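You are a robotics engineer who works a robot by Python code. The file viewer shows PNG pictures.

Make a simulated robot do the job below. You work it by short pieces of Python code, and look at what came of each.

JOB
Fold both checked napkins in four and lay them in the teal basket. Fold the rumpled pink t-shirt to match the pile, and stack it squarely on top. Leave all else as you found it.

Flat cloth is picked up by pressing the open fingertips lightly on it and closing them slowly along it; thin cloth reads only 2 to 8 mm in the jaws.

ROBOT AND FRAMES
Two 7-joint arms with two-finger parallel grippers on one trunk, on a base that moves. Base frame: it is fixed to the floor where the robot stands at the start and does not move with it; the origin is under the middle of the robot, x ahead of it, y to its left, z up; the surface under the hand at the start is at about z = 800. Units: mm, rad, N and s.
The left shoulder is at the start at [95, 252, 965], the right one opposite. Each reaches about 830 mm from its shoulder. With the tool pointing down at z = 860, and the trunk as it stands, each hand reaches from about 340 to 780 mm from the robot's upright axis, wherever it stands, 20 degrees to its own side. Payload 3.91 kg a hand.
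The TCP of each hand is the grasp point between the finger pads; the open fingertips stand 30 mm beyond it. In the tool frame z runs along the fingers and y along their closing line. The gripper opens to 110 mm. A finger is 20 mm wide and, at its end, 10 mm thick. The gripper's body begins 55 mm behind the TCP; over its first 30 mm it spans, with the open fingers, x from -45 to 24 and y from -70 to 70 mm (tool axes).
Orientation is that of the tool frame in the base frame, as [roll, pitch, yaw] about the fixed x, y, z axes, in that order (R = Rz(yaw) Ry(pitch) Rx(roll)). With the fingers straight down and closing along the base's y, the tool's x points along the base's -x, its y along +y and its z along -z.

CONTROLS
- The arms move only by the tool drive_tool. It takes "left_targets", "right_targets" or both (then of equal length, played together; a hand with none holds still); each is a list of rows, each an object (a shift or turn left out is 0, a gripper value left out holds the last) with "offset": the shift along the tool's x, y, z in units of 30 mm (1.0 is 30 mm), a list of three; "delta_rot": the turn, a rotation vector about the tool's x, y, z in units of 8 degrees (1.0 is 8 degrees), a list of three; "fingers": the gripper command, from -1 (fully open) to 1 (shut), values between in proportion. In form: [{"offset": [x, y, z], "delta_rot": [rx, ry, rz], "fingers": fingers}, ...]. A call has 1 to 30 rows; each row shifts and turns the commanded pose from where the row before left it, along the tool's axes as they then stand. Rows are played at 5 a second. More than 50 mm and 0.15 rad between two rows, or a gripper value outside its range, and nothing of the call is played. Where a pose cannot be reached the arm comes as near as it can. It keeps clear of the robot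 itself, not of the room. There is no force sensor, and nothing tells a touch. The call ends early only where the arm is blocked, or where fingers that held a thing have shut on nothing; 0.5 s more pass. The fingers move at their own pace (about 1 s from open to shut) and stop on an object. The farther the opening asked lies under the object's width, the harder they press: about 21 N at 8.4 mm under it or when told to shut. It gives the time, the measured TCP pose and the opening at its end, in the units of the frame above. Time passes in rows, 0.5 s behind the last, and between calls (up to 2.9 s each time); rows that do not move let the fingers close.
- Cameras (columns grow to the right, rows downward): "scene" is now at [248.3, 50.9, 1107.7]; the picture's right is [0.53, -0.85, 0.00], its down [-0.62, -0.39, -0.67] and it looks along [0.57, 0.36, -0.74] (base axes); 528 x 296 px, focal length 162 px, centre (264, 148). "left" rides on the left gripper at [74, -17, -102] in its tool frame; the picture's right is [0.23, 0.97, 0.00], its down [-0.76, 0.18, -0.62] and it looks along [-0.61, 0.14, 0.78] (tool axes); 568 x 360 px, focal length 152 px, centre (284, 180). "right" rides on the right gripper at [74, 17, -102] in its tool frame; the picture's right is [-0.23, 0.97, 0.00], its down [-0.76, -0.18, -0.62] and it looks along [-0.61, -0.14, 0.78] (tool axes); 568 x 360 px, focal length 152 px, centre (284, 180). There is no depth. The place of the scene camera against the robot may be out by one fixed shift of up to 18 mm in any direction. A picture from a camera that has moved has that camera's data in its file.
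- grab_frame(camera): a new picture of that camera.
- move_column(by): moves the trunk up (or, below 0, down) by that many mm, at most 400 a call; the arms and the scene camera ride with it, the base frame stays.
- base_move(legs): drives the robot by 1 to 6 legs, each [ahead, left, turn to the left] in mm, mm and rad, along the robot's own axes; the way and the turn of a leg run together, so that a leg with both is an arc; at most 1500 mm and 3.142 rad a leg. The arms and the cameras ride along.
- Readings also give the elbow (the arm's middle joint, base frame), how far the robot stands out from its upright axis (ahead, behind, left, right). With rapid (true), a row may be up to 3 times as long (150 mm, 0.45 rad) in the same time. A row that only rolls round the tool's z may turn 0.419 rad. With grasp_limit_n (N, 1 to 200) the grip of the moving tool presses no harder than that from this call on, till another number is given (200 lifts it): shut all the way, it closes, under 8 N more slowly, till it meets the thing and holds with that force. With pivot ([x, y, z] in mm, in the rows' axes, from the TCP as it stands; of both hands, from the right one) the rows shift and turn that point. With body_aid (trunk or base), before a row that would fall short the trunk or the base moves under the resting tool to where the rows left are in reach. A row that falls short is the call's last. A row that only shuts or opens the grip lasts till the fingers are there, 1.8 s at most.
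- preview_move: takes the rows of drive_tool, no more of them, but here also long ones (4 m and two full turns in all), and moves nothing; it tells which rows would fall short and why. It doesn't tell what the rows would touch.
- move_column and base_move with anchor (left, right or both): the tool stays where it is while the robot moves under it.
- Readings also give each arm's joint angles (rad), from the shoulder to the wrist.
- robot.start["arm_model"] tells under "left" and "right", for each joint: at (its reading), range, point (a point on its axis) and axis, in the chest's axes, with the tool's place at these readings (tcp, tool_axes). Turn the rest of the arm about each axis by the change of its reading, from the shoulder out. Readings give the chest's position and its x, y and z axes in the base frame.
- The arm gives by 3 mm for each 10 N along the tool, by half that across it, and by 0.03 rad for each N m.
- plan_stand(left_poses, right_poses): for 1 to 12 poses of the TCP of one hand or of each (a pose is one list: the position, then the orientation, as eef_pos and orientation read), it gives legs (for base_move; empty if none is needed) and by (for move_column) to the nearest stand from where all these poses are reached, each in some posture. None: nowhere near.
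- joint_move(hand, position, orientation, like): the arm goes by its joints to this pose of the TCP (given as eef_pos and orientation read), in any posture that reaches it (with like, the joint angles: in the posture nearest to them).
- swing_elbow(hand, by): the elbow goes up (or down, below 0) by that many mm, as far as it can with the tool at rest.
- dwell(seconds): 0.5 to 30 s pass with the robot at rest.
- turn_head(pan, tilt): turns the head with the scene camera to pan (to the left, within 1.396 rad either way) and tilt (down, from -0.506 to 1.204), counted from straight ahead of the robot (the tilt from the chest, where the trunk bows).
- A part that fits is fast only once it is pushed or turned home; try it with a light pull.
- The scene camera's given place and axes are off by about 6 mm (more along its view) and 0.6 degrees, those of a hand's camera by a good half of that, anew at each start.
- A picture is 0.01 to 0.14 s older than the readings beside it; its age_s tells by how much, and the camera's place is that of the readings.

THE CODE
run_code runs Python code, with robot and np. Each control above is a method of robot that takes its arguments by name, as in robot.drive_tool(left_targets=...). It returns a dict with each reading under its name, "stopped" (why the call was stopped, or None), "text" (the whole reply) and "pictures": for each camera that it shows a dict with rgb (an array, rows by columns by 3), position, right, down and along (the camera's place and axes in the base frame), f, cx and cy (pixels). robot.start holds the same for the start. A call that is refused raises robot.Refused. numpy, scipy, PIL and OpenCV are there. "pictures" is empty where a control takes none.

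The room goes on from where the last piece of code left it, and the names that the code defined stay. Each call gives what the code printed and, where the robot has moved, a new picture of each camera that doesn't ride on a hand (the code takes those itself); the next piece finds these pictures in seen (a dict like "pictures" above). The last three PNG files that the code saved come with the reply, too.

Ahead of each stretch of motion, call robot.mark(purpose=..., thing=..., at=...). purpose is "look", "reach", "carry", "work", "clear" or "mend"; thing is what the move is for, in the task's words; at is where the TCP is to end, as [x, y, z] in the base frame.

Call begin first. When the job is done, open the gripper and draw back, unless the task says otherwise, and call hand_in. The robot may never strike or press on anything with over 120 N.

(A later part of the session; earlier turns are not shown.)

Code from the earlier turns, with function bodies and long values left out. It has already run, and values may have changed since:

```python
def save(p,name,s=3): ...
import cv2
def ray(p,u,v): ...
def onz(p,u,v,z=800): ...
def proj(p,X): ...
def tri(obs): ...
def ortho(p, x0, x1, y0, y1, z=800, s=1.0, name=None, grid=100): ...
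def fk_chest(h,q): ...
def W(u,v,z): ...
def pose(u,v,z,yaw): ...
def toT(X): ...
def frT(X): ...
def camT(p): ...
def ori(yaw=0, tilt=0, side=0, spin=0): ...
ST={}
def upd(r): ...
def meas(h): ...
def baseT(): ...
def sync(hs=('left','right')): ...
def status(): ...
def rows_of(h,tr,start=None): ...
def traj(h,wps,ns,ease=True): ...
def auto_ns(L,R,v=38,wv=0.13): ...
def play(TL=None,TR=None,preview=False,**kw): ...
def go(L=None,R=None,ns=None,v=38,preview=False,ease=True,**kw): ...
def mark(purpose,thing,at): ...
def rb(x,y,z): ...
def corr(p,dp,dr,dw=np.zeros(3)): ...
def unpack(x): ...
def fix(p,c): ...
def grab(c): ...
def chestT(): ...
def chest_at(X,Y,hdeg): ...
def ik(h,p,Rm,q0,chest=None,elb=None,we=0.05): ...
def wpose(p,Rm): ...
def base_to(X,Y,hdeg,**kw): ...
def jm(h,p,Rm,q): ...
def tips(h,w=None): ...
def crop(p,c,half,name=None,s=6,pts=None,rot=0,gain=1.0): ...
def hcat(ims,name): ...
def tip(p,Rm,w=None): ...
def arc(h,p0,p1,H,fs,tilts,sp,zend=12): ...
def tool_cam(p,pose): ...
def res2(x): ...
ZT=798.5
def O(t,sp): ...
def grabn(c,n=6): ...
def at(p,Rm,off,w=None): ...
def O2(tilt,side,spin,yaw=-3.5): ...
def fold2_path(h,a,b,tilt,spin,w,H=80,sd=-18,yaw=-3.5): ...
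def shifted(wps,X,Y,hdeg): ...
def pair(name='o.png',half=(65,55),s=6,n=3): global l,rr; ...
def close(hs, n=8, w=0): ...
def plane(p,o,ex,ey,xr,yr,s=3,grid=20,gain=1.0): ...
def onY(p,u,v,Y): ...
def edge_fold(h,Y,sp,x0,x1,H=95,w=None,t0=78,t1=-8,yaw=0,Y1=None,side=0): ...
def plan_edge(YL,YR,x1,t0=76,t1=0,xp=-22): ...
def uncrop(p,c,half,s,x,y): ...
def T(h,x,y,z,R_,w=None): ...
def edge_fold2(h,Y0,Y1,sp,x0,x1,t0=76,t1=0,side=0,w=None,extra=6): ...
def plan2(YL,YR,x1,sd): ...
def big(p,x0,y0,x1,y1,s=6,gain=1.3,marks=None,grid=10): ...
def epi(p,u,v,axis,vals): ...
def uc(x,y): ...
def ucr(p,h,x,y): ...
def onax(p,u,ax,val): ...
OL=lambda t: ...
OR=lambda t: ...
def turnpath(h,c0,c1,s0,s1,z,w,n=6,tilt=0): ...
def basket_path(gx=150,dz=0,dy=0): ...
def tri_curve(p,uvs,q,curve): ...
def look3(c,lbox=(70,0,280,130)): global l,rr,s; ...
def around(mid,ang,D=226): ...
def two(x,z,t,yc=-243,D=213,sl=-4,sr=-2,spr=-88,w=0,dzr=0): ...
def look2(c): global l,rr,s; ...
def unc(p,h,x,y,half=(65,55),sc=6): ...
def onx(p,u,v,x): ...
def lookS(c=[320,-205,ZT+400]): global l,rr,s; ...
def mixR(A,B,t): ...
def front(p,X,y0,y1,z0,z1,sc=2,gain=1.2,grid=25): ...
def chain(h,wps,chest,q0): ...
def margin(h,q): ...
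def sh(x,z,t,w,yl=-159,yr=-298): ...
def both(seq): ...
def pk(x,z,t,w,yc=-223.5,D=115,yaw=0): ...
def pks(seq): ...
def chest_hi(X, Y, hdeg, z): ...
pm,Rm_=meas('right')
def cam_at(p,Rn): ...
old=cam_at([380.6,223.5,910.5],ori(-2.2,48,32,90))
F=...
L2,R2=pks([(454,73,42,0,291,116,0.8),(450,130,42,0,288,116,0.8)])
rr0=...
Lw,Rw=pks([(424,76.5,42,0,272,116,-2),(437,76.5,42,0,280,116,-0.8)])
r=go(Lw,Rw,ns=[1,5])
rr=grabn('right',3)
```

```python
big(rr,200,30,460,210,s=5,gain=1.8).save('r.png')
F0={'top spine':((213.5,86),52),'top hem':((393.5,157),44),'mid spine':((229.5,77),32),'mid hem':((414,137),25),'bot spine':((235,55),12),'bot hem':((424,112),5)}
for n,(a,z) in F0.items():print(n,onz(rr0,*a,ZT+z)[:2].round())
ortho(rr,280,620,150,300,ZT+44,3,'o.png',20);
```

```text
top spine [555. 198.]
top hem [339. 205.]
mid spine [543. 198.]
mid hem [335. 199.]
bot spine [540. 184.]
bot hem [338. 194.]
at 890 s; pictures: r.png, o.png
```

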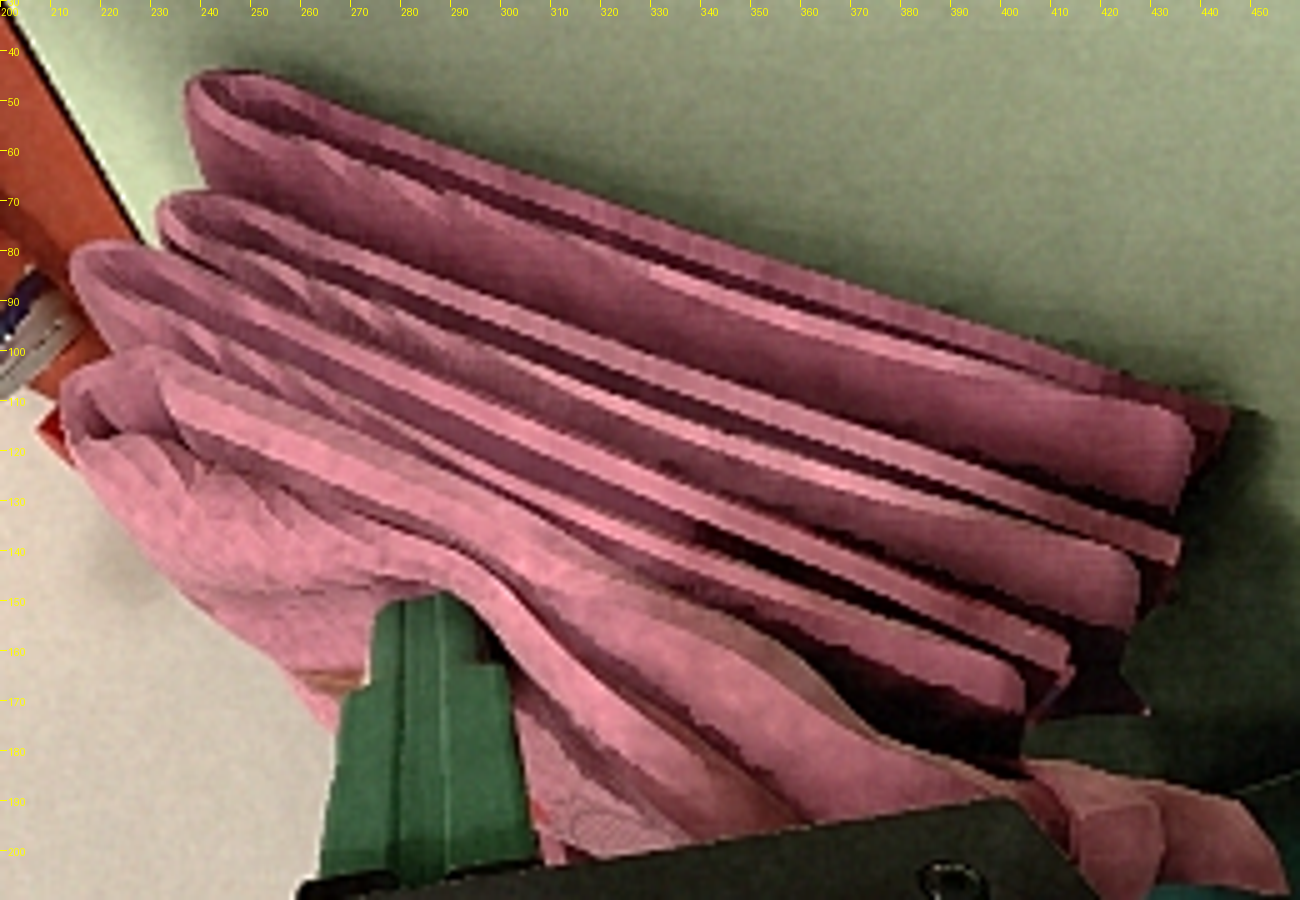

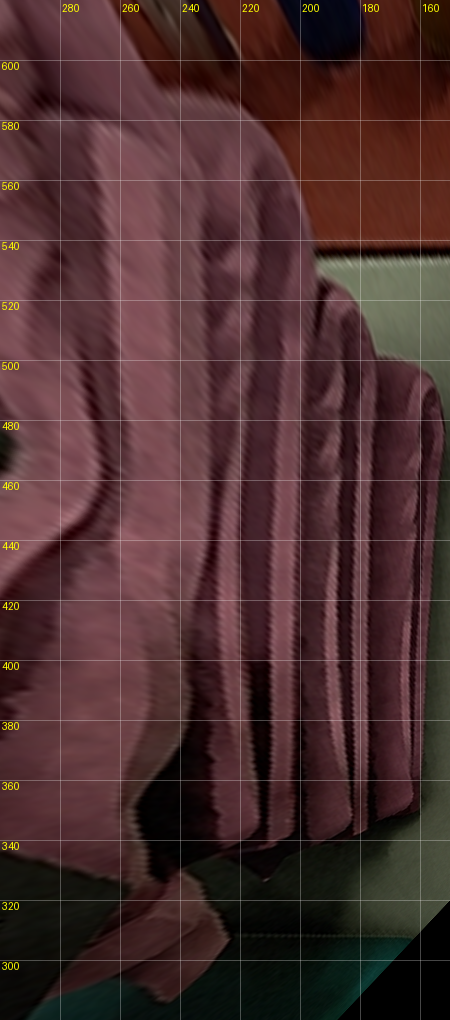

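```python
mark('work','folded t-shirt, squared on the pile',[420,268,897])
Lw,Rw=pks([(438.5,76.5,42,0,276,116,-4.6),(438.5,76.8,42,0,276,116,-4.6)])
L2=[T('left',438,334,125,ori(-4,42,22,-90),0),T('left',385,318,215,ori(0,28,14,-60),30)]
R2=[T('right',430,218,125,ori(-4,42,32,90),0),T('right',400,130,170,ori(0,30,30,90),30)]
r=go(Lw+L2,Rw+R2,ns=[4,1,4,7],preview=True)
if 'every row' in r['text']:
    r=go(Lw,Rw,ns=[4,1]);mark('clear','folded t-shirt',[372,311,1040]);r=go(L2,R2,ns=[4,7]);status()
    s=grabn('scene',6);l=grabn('left',5);rr=grabn('right',4)
    save(l,'l.png',2);save(rr,'r.png',2)
    hcat([ortho(l,280,600,160,420,ZT+80,3,None,20),ortho(rr,280,600,160,420,ZT+80,3,None,20)],'o.png')
```

```text
PREVIEW every row is in reach
left tcp [ 370.7  310.9 1038.2] cmd-meas [ 0.6 -0.2 -0.1] dang 0.005 w 30.5 elb [  19.  257. 1044.] q [ 1.88  0.1  -0.6   1.03  0.49 -1.7  -1.03]
right tcp [386.2 114.7 994. ] cmd-meas [ 0.8  0.3 -0.6] dang 0.003 w 29.6 elb [ 275. -251.  992.] q [ 1.74  0.21 -0.9   1.53  0.68 -1.52 -0.26]
base [-207. -169.] 28.3 out [780.0, 300.0, 340.0, 370.0] chest [-160. -145. 1102.] t 895.0
at 895 s; pictures: scene, l.png, r.png, o.png
```

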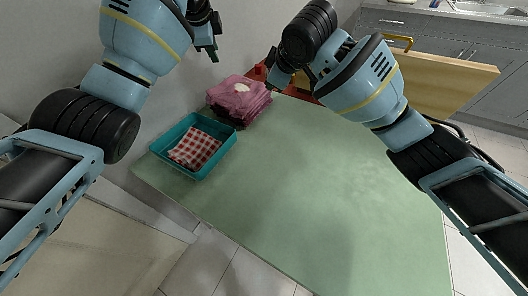

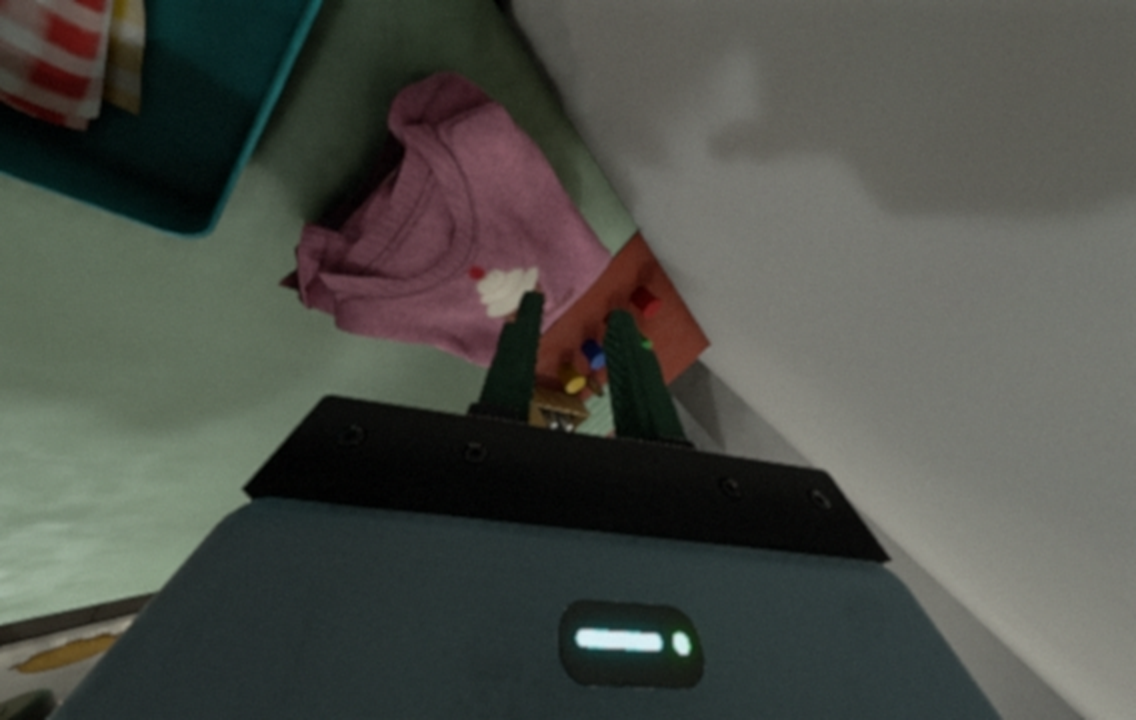

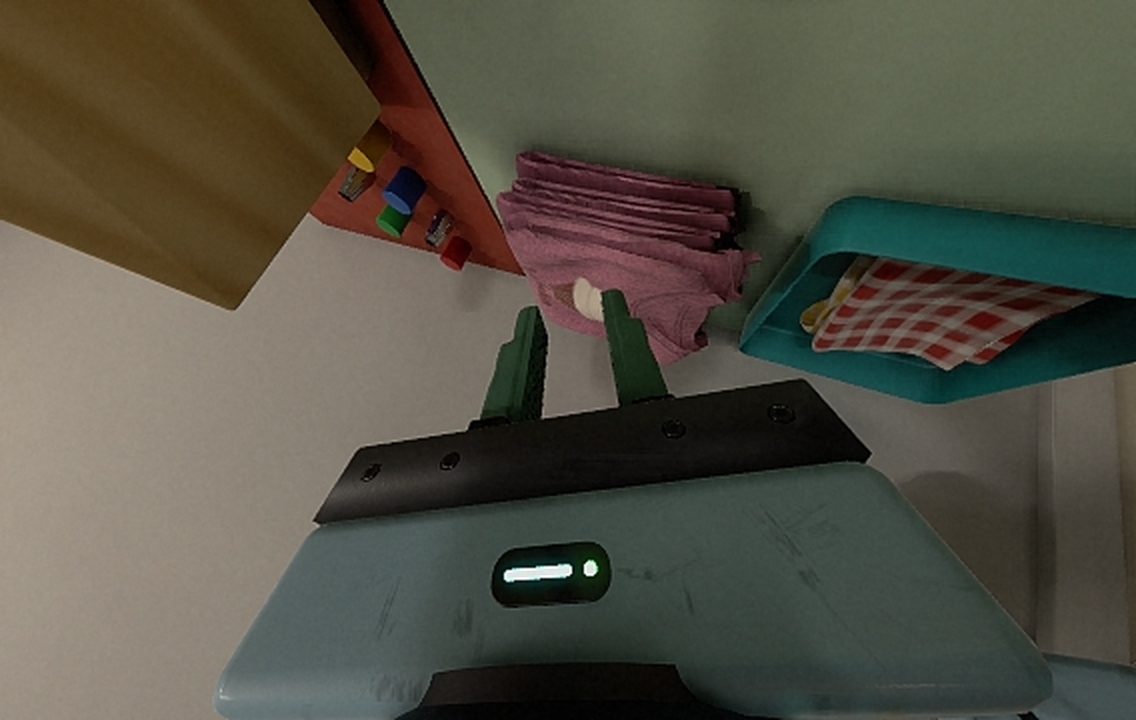

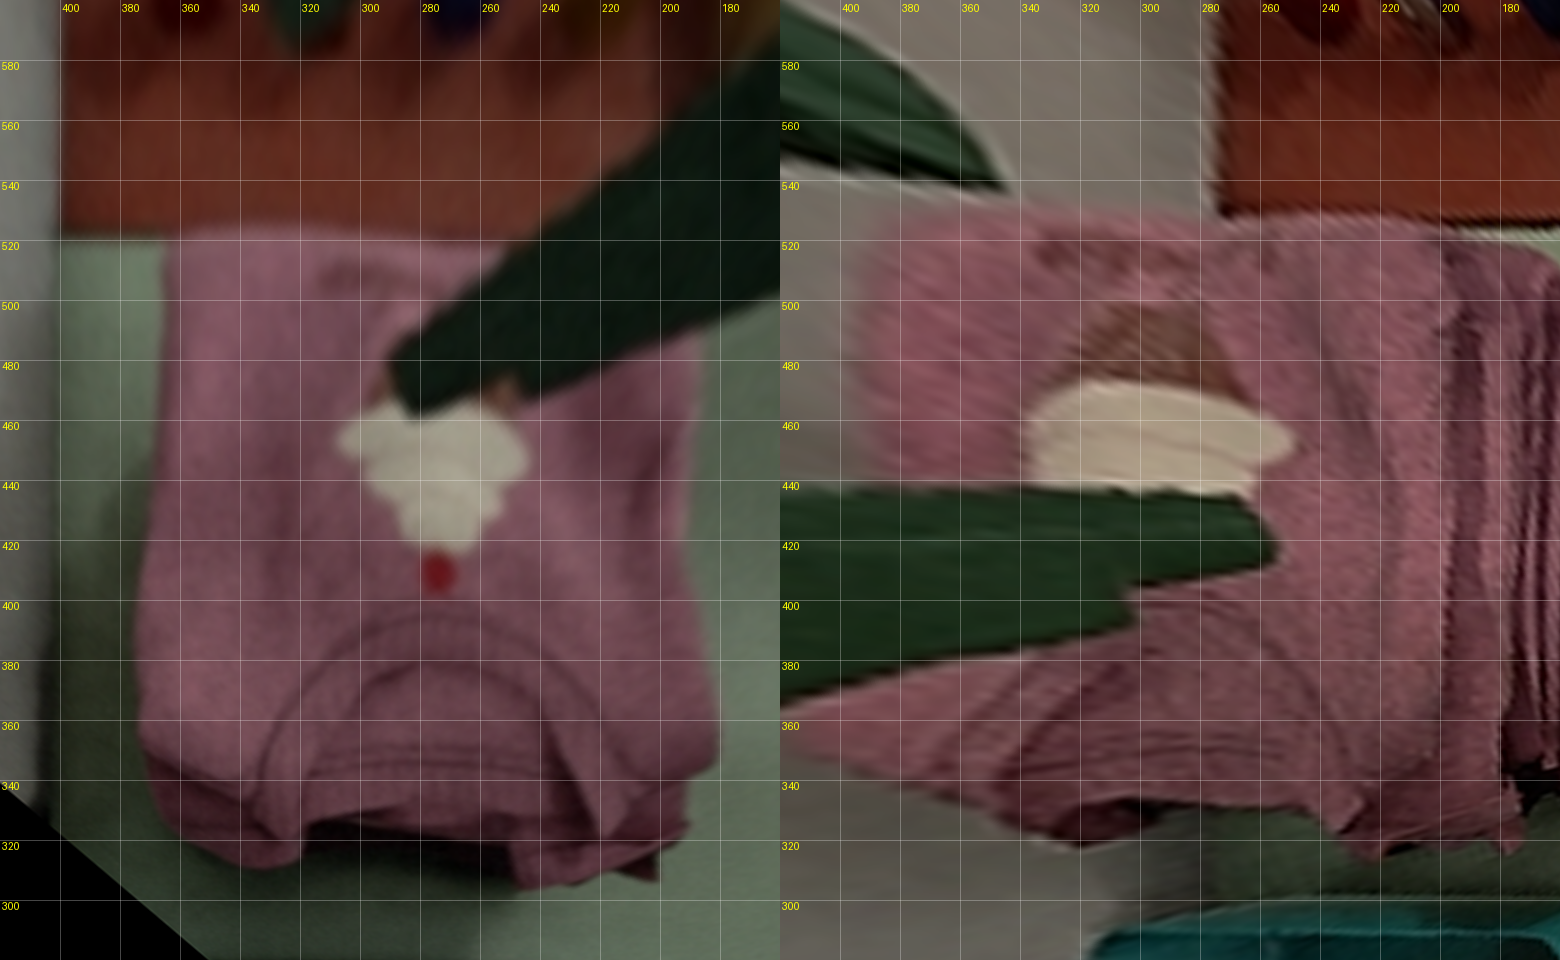

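```python
s=grabn('scene',14)
big(s,195,65,290,140,s=12,gain=1.8,grid=5).save('s.png')
big(rr,240,65,390,190,s=8,gain=2.0).save('r.png')
for n,(u,v,z) in {'bot spine':(258,79,12),'bot hem':(370.5,95,5)}.items():print(n,onz(rr,u,v,ZT+z).round())
```

```text
bot spine [538. 184. 810.]
bot hem [339. 194. 804.]
at 895 s; pictures: s.png, r.png
```

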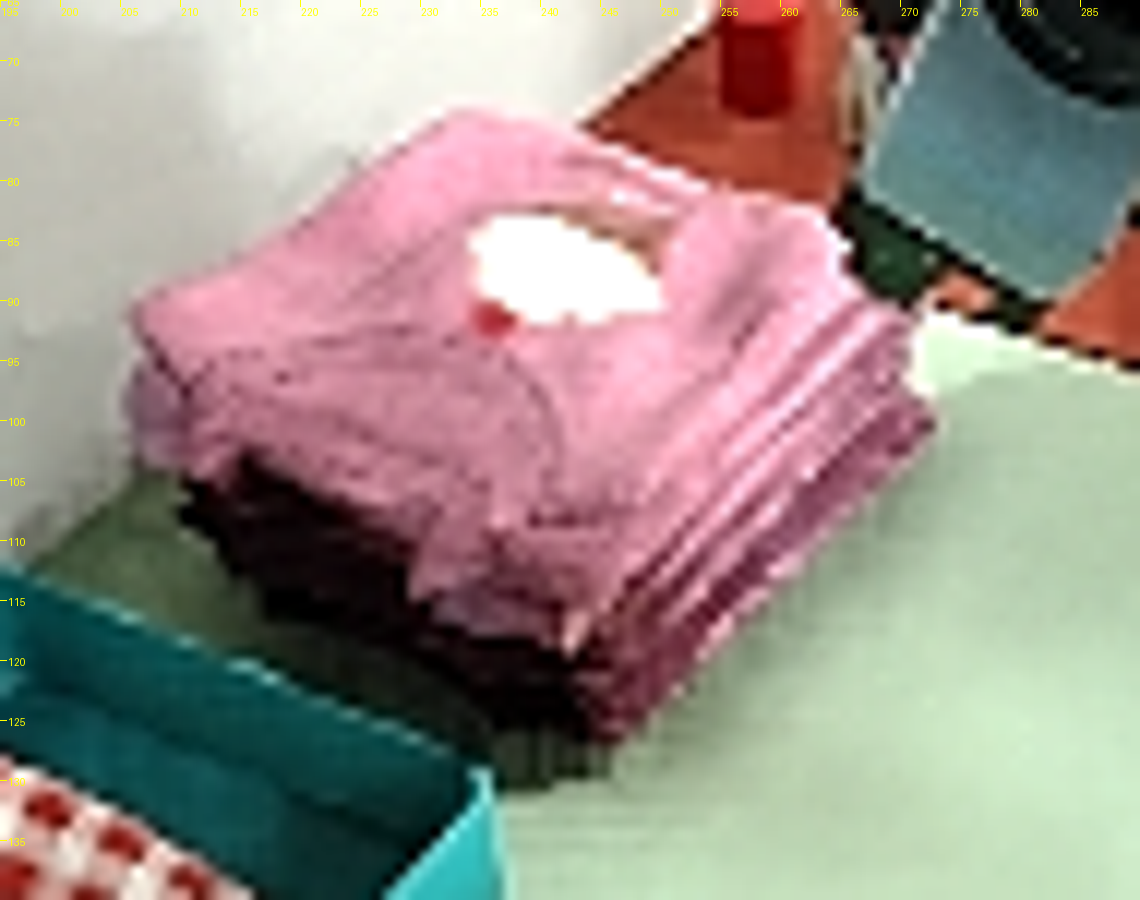

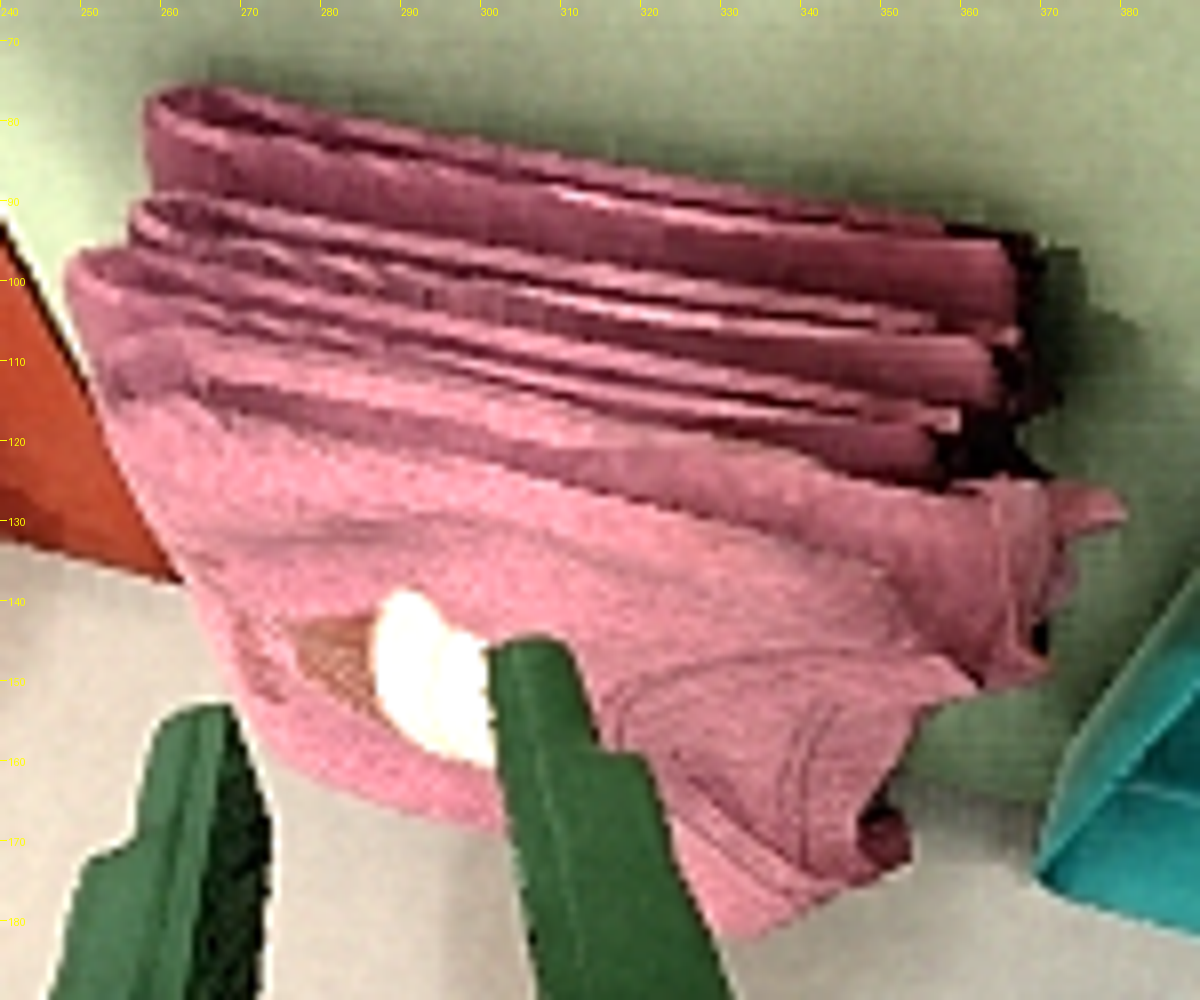

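```python
Rn=ori(0,20,0,0)
Lw=[T('left',305,285,150,Rn,26),T('left',301,283,70,Rn,26),T('left',301,282,36,Rn,26),T('left',334,282,36,Rn,26)]
ns=[8,4,4,8]
r=go(Lw,None,ns=ns,preview=True)
if 'every row' in r['text']:
    mark('mend','pile of shirts, nudged back to its place',[335,282,862])
    r=go(Lw[:2],None,ns=ns[:2]);status()
    l=grabn('left',3);rr=grabn('right',3);s=grabn('scene',4)
    big(rr,240,65,420,215,s=6,gain=2.0).save('r.png');save(l,'l.png',2)
```

```text
PREVIEW every row is in reach
left tcp [290.3 283.6 895.8] cmd-meas [ 0.4 -0.6 -0.2] dang 0.004 w 27.5 elb [-32. 238. 908.] q [ 1.43  0.1  -0.3   1.4   0.43 -1.88 -0.11]
right tcp [386.3 115.2 994. ] cmd-meas [ 0.7 -0.2 -0.6] dang 0.005 w 29.6 elb [ 275. -251.  992.] q [ 1.74  0.21 -0.9   1.53  0.68 -1.52 -0.26]
base [-207. -169.] 28.3 out [700.0, 300.0, 340.0, 370.0] chest [-160. -145. 1103.] t 897.7
at 898 s; pictures: scene, r.png, l.png
```

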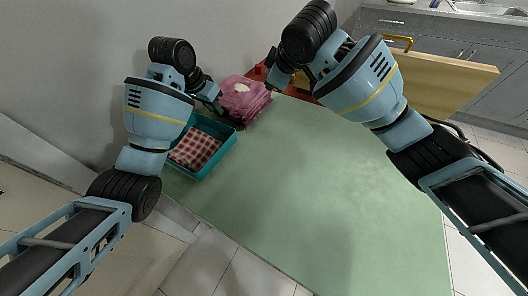

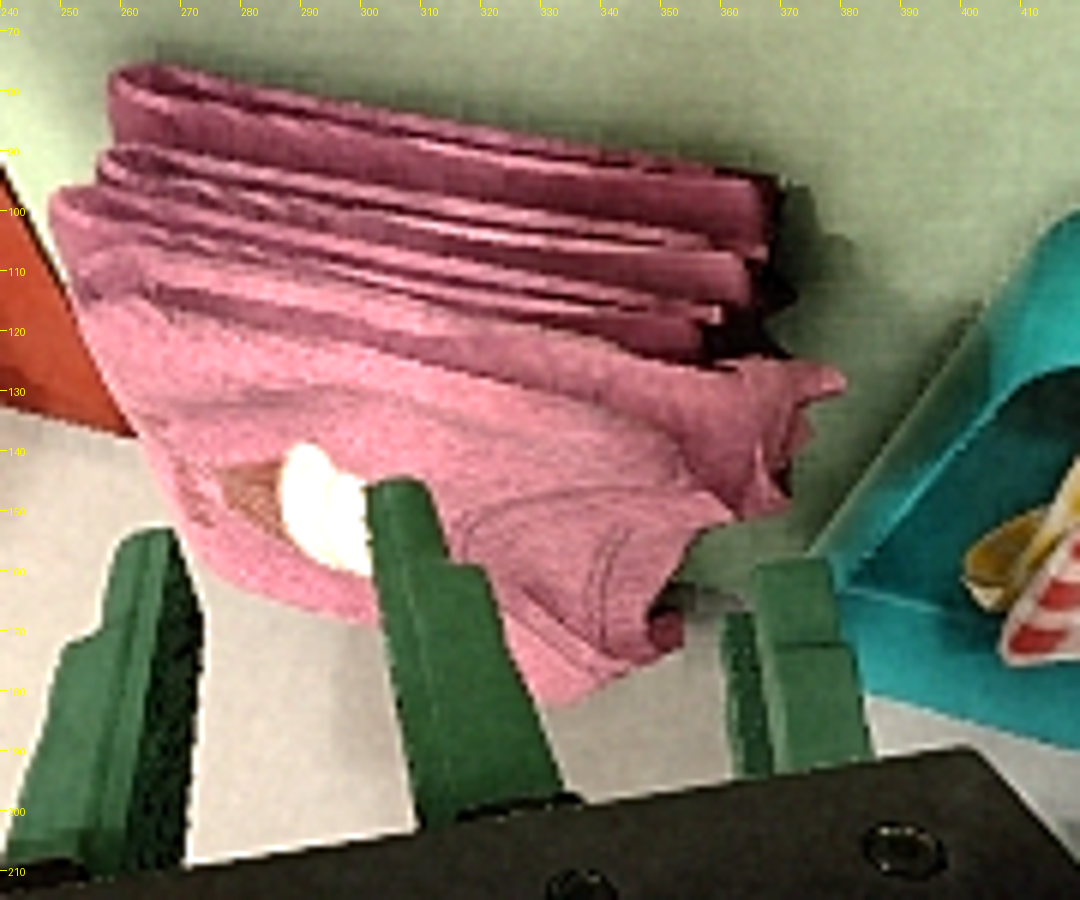

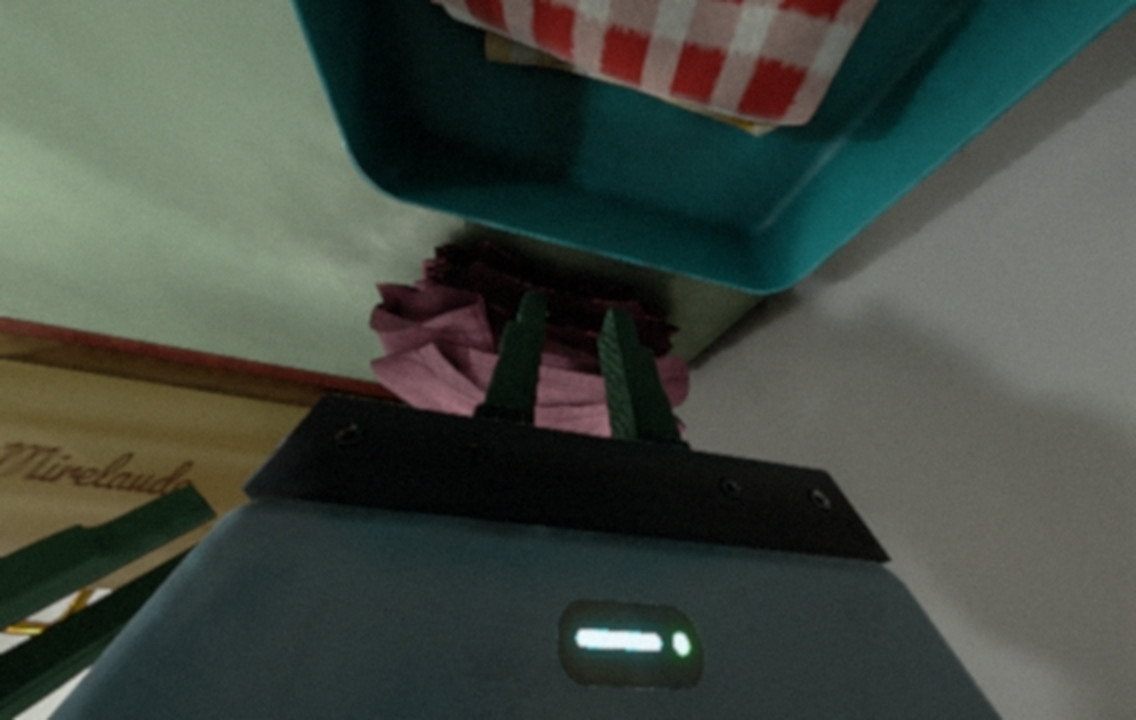

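```python
r=upd(robot.swing_elbow(hand='left',by=45));print(r['stopped']);sync();status()
if toT(ST['left_elbow'])[1]<335:
    rr1=rr
    r=go([T('left',302,282,38,Rn,26),T('left',334,282,38,Rn,26)],None,ns=[4,8]);status()
    l=grabn('left',3);rr=grabn('right',3)
    hcat([big(rr1,235,65,400,200,s=4,gain=2.0),big(rr,235,65,400,200,s=4,gain=2.0)],'r.png');save(l,'l.png',2)
```

```text
None
left tcp [290.2 283.8 895.2] cmd-meas [0. 0. 0.] dang 0.000 w 27.5 elb [-57. 305. 950.] q [ 1.57  0.35 -0.7   1.4   0.83 -1.7   0.15]
right tcp [386.3 115.2 993.5] cmd-meas [0. 0. 0.] dang 0.000 w 29.6 elb [ 275. -251.  992.] q [ 1.73  0.21 -0.9   1.53  0.68 -1.52 -0.26]
base [-207. -169.] 28.3 out [700.0, 300.0, 430.0, 370.0] chest [-160. -145. 1103.] t 899.0
left tcp [324.  281.4 864.6] cmd-meas [-0.2  0.6 -1. ] dang 0.009 w 27.6 elb [-36. 285. 953.] q [ 1.59  0.26 -0.74  1.21  0.78 -1.59  0.08]
right tcp [386.2 115.1 993.7] cmd-meas [ 0.   0.1 -0.2] dang 0.000 w 29.6 elb [ 275. -251.  992.] q [ 1.73  0.21 -0.9   1.53  0.68 -1.52 -0.26]
base [-207. -169.] 28.3 out [710.0, 300.0, 400.0, 370.0] chest [-160. -145. 1103.] t 901.7
at 902 s; pictures: scene, r.png, l.png
```

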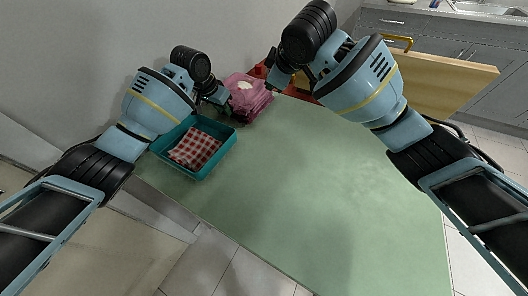

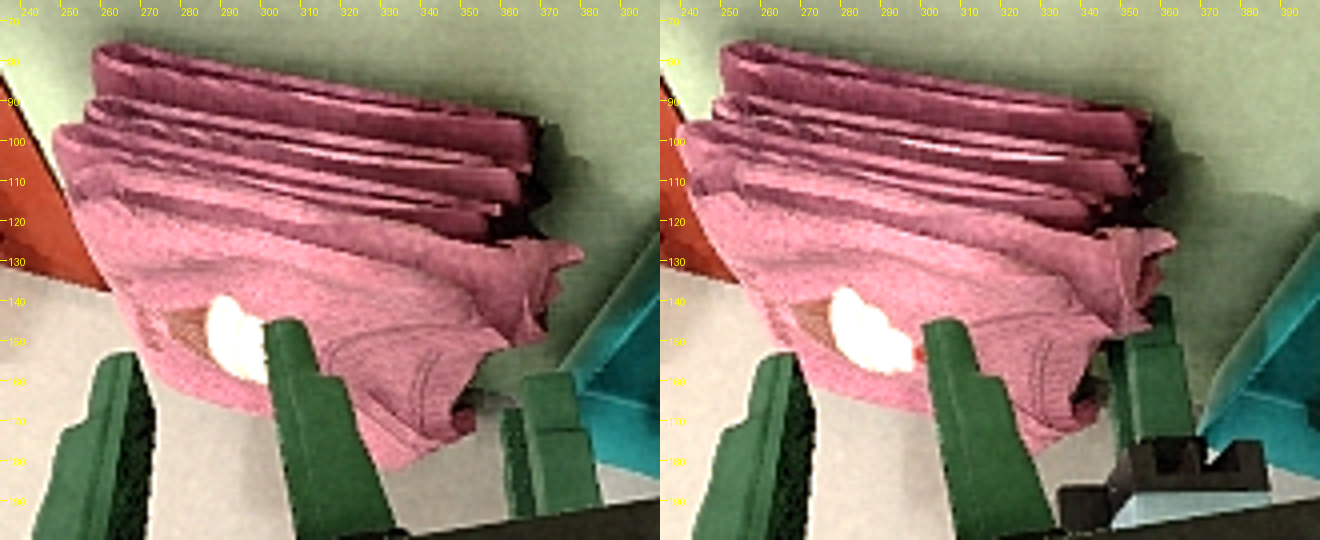

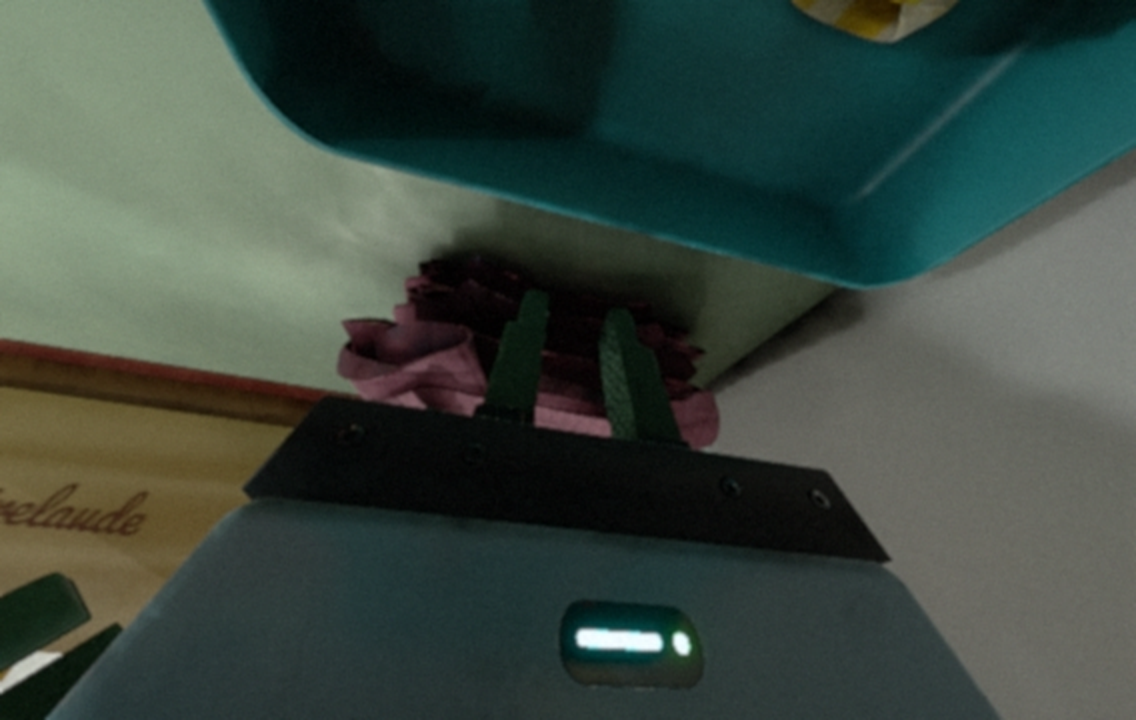

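```python
def shift_of(p0,p1,u,v,h=7):
    a=cv2.cvtColor(p0['rgb'],cv2.COLOR_RGB2GRAY).astype(np.float32);b=cv2.cvtColor(p1['rgb'],cv2.COLOR_RGB2GRAY).astype(np.float32)
    t=a[v-h:v+h,u-h:u+h];m=cv2.matchTemplate(b[v-h-12:v+h+12,u-h-28:u+h+12],t,cv2.TM_CCOEFF_NORMED);j,i=np.unravel_index(m.argmax(),m.shape);return u+i-28,v+j-12,round(float(m.max()),2)
for n,(u,v,z) in {'bot spine':(259,79,12),'bot hem':(367,95,8)}.items():
    u2,v2,c=shift_of(rr1,rr,u,v);print(n,c,onz(rr1,u,v,ZT+z)[:2].round(),onz(rr,u2,v2,ZT+z)[:2].round())
```

```text
bot spine 0.96 [536. 184.] [555. 186.]
bot hem 0.92 [344. 193.] [364. 192.]
at 902 s; pictures: none, as the robot has not moved
```

```python
Rs=ori(0.7,10,42,90)
Lw=[T('left',347,282,38,Rn,26),T('left',324,282,42,Rn,26),T('left',322,280,130,Rn,26),T('left',350,285,235,ori(0,22,0,-10),60)]
Rw=[T('right',430,135,110,ori(0,18,38,90),60),T('right',455,145,45,Rs,85),T('right',458,160,24,Rs,90),T('right',458,196,24,Rs,90)]
ns=[5,4,4,9]
r=go(Lw,Rw,ns=ns,preview=True)
if 'every row' in r['text']:
    mark('mend','pile of shirts, nudged back to its place',[454,183,847])
    r=go(Lw,Rw,ns=ns);status()
    l=grabn('left',4);rr=grabn('right',3);s=grabn('scene',4)
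    save(rr,'r.png',2);save(l,'l.png',2);ortho(l,290,610,160,420,ZT+80,3,'o.png',20)
```

```text
PREVIEW every row is in reach
left tcp [ 339.1  283.3 1060.8] cmd-meas [-0.4  1.7 -0.6] dang 0.005 w 60.0 elb [   7.  281. 1074.] q [ 1.98  0.19 -0.7   1.04  0.9  -1.81 -0.11]
right tcp [454.8 175.4 846.8] cmd-meas [-0.5  0.5  0.1] dang 0.006 w 90.6 elb [ 239. -192.  974.] q [ 1.67 -0.01 -0.73  0.7   1.01 -1.02 -0.78]
base [-207. -169.] 28.3 out [810.0, 300.0, 380.0, 320.0] chest [-160. -145. 1102.] t 906.6
at 907 s; pictures: scene, r.png, l.png, o.png
```

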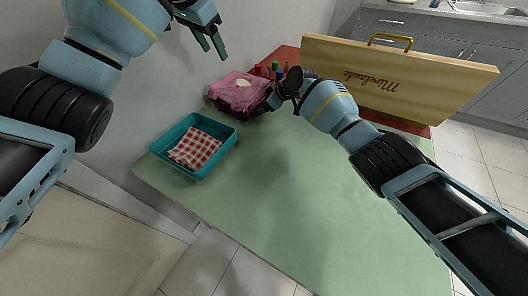

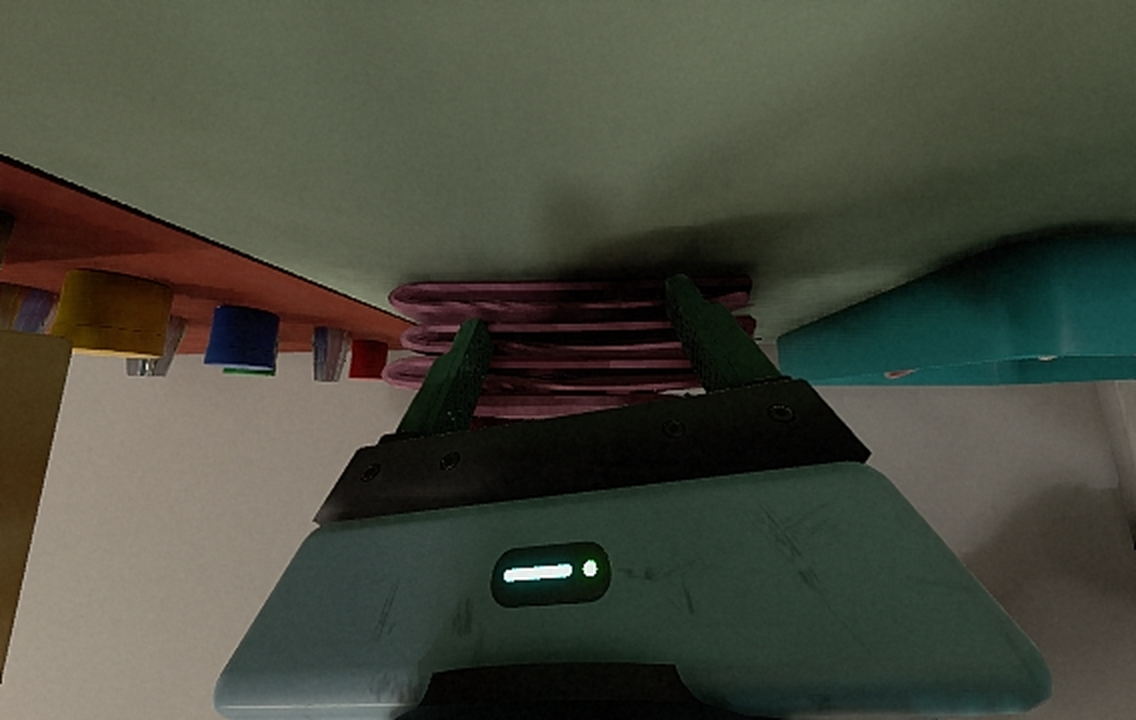

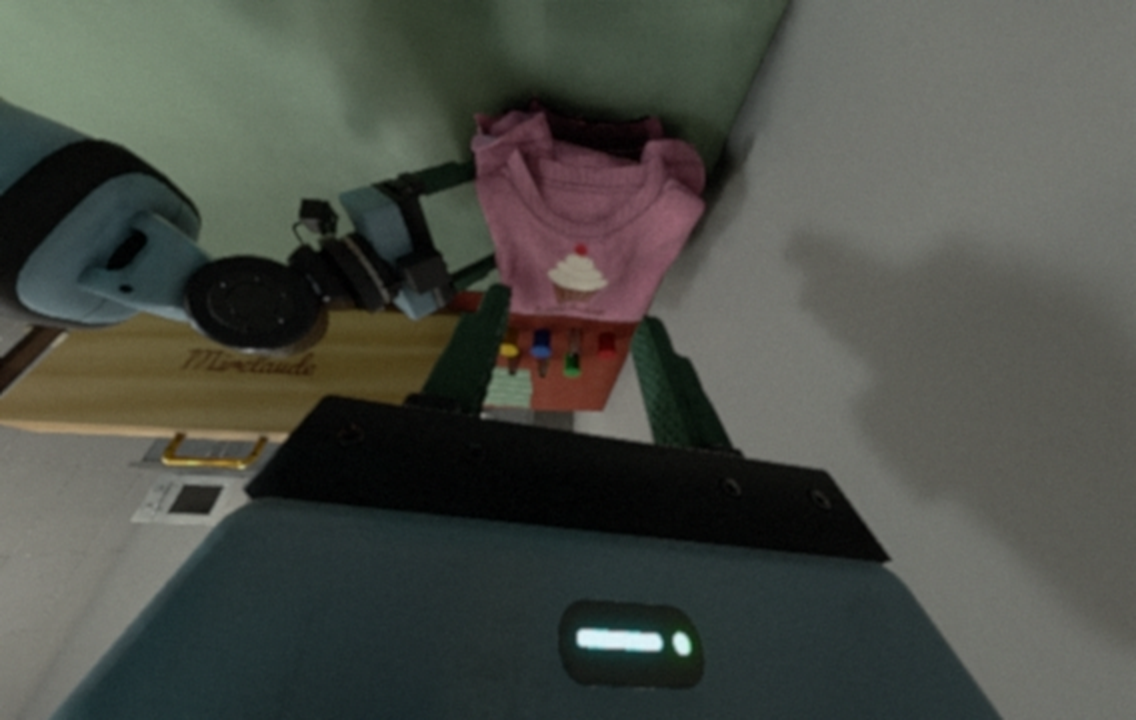

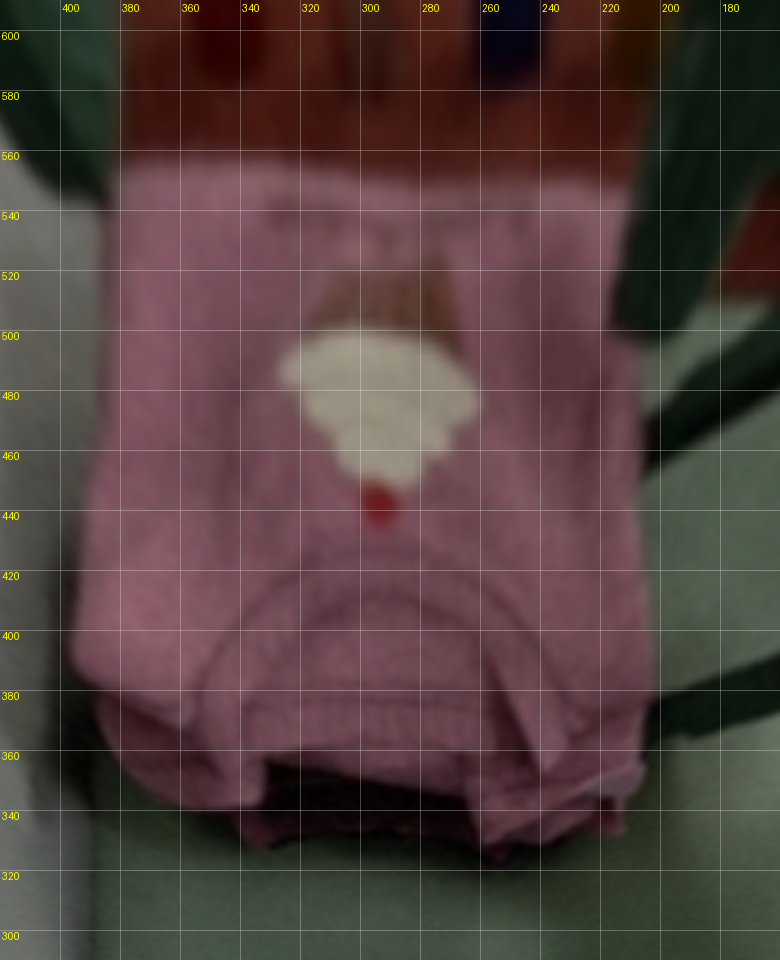

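```python
status()
```

```text
left tcp [ 339.1  283.3 1060.8] cmd-meas [-0.4  1.7 -0.6] dang 0.005 w 60.0 elb [   7.  281. 1074.] q [ 1.98  0.19 -0.7   1.04  0.9  -1.81 -0.11]
right tcp [454.8 175.4 846.8] cmd-meas [-0.5  0.5  0.1] dang 0.006 w 90.6 elb [ 239. -192.  974.] q [ 1.67 -0.01 -0.73  0.7   1.01 -1.02 -0.78]
base [-207. -169.] 28.3 out [810.0, 300.0, 380.0, 320.0] chest [-160. -145. 1102.] t 906.6
at 907 s; pictures: none, as the robot has not moved
```

```python
Rr=ori(0.7,10,42,90)
Rt=[T('right',455,160,30,Rr,90),T('right',430,95,110,ori(0,18,33,90),100),T('right',385,0,200,ori(0,25,25,90),108)]
r=go(None,Rt,ns=[4,4,5],preview=True)
print(r['text'][:600])
```

```text
PREVIEW every row is in reach
every row is in reach
at 907 s; pictures: scene
```

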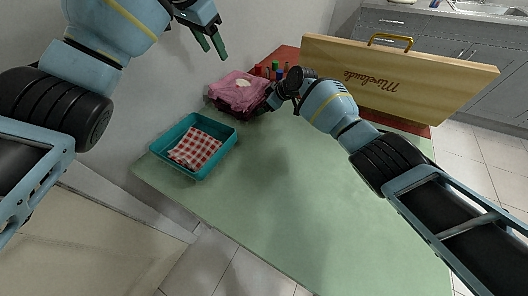

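```python
mark('clear','pile of t-shirts',[385,0,1030])
r=go(None,Rt,ns=[4,4,5])
print(r['text'][:200]); status()
p=grabn('left',6); save(p,'l.png',2)
ortho(p,280,640,130,430,z=ZT+88,s=2.5,name='o.png',grid=50)
ps=grabn('scene',6); save(ps,'s.png',2)
```

```text
clock: 909.7
left_eef_pos: [1026.2, 353.3, 1060.1]
left_orientation: [3.07, 0.375, 1.761]
left_grip_width: 60.0
left_joint angles: [1.974, 0.19, -0.695, 1.033, 0.897, -1.806, -0.108]
left_elbow: [900.
left tcp [ 339.5  284.1 1060.1] cmd-meas [-0.7  0.9  0.1] dang 0.003 w 60.0 elb [   7.  281. 1074.] q [ 1.97  0.19 -0.7   1.03  0.9  -1.81 -0.11]
right tcp [ 374.1  -12.9 1025.8] cmd-meas [-0.6  0.2 -0.3] dang 0.005 w 107.8 elb [ 295. -341.  998.] q [ 1.72  0.48 -0.77  1.86  0.92 -1.78 -0.2 ]
base [-207. -169.] 28.3 out [740.0, 300.0, 380.0, 460.0] chest [-160. -145. 1102.] t 909.7
at 910 s; pictures: scene, l.png, o.png, s.png
```

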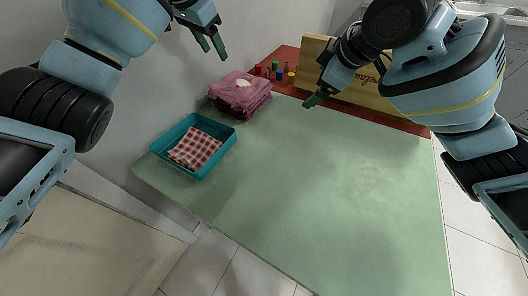

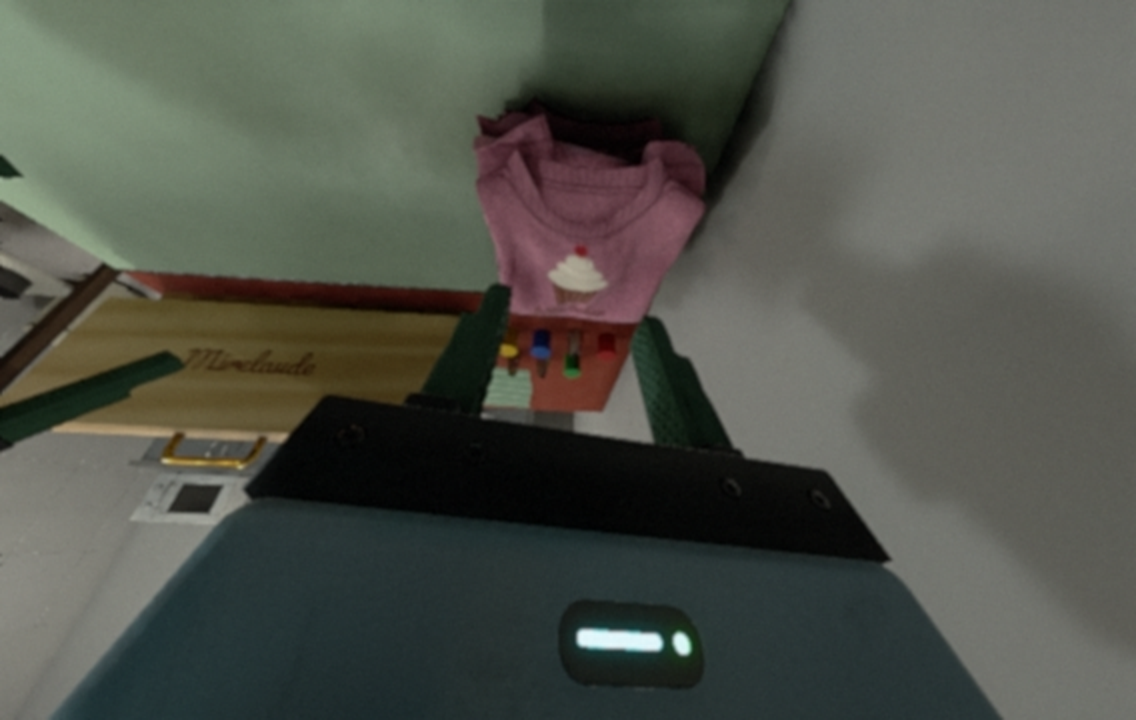

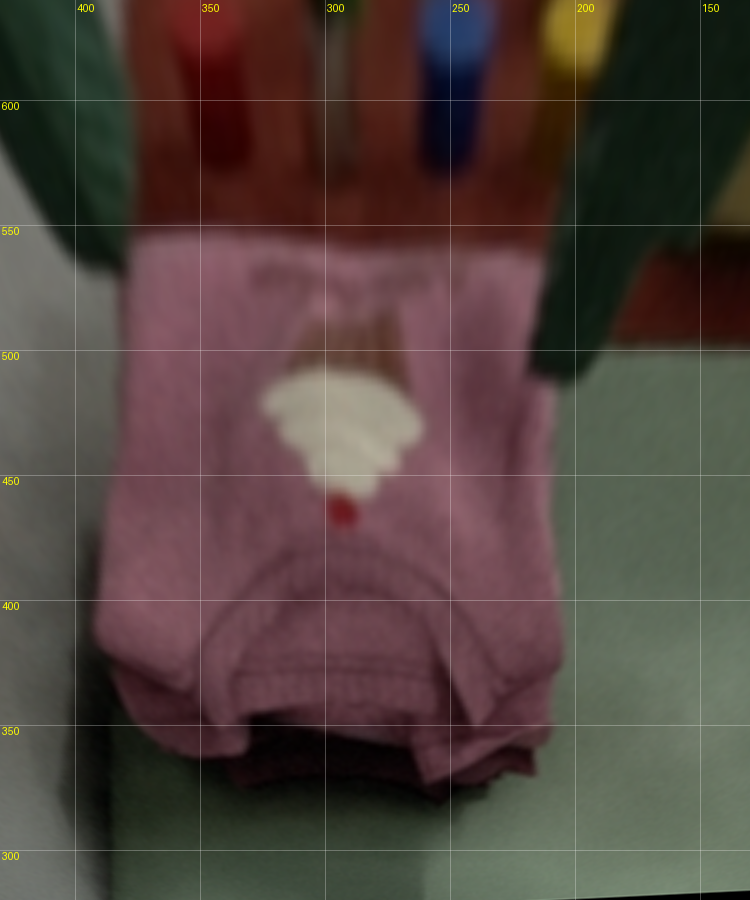

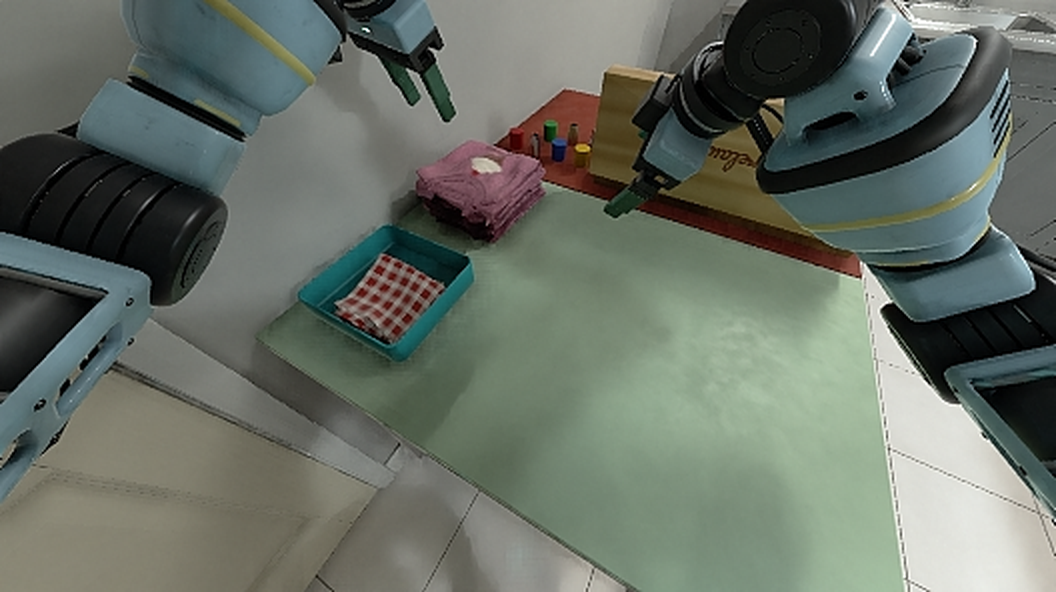

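```python
p=grabn('right',6); save(p,'r.png',2)
ps=grabn('scene',8)
big(ps,135,55,305,195,6,1.2).save('s.png') if hasattr(big(ps,135,55,305,195,6,1.2),'save') else None
Lt=[T('left',320,195,255,ori(0,20,0,-10),108)]
r=go(Lt,None,ns=[6],preview=True); print(r['text'][:300])
```

```text
PREVIEW every row is in reach
every row is in reach
at 910 s; pictures: scene, r.png, s.png
```

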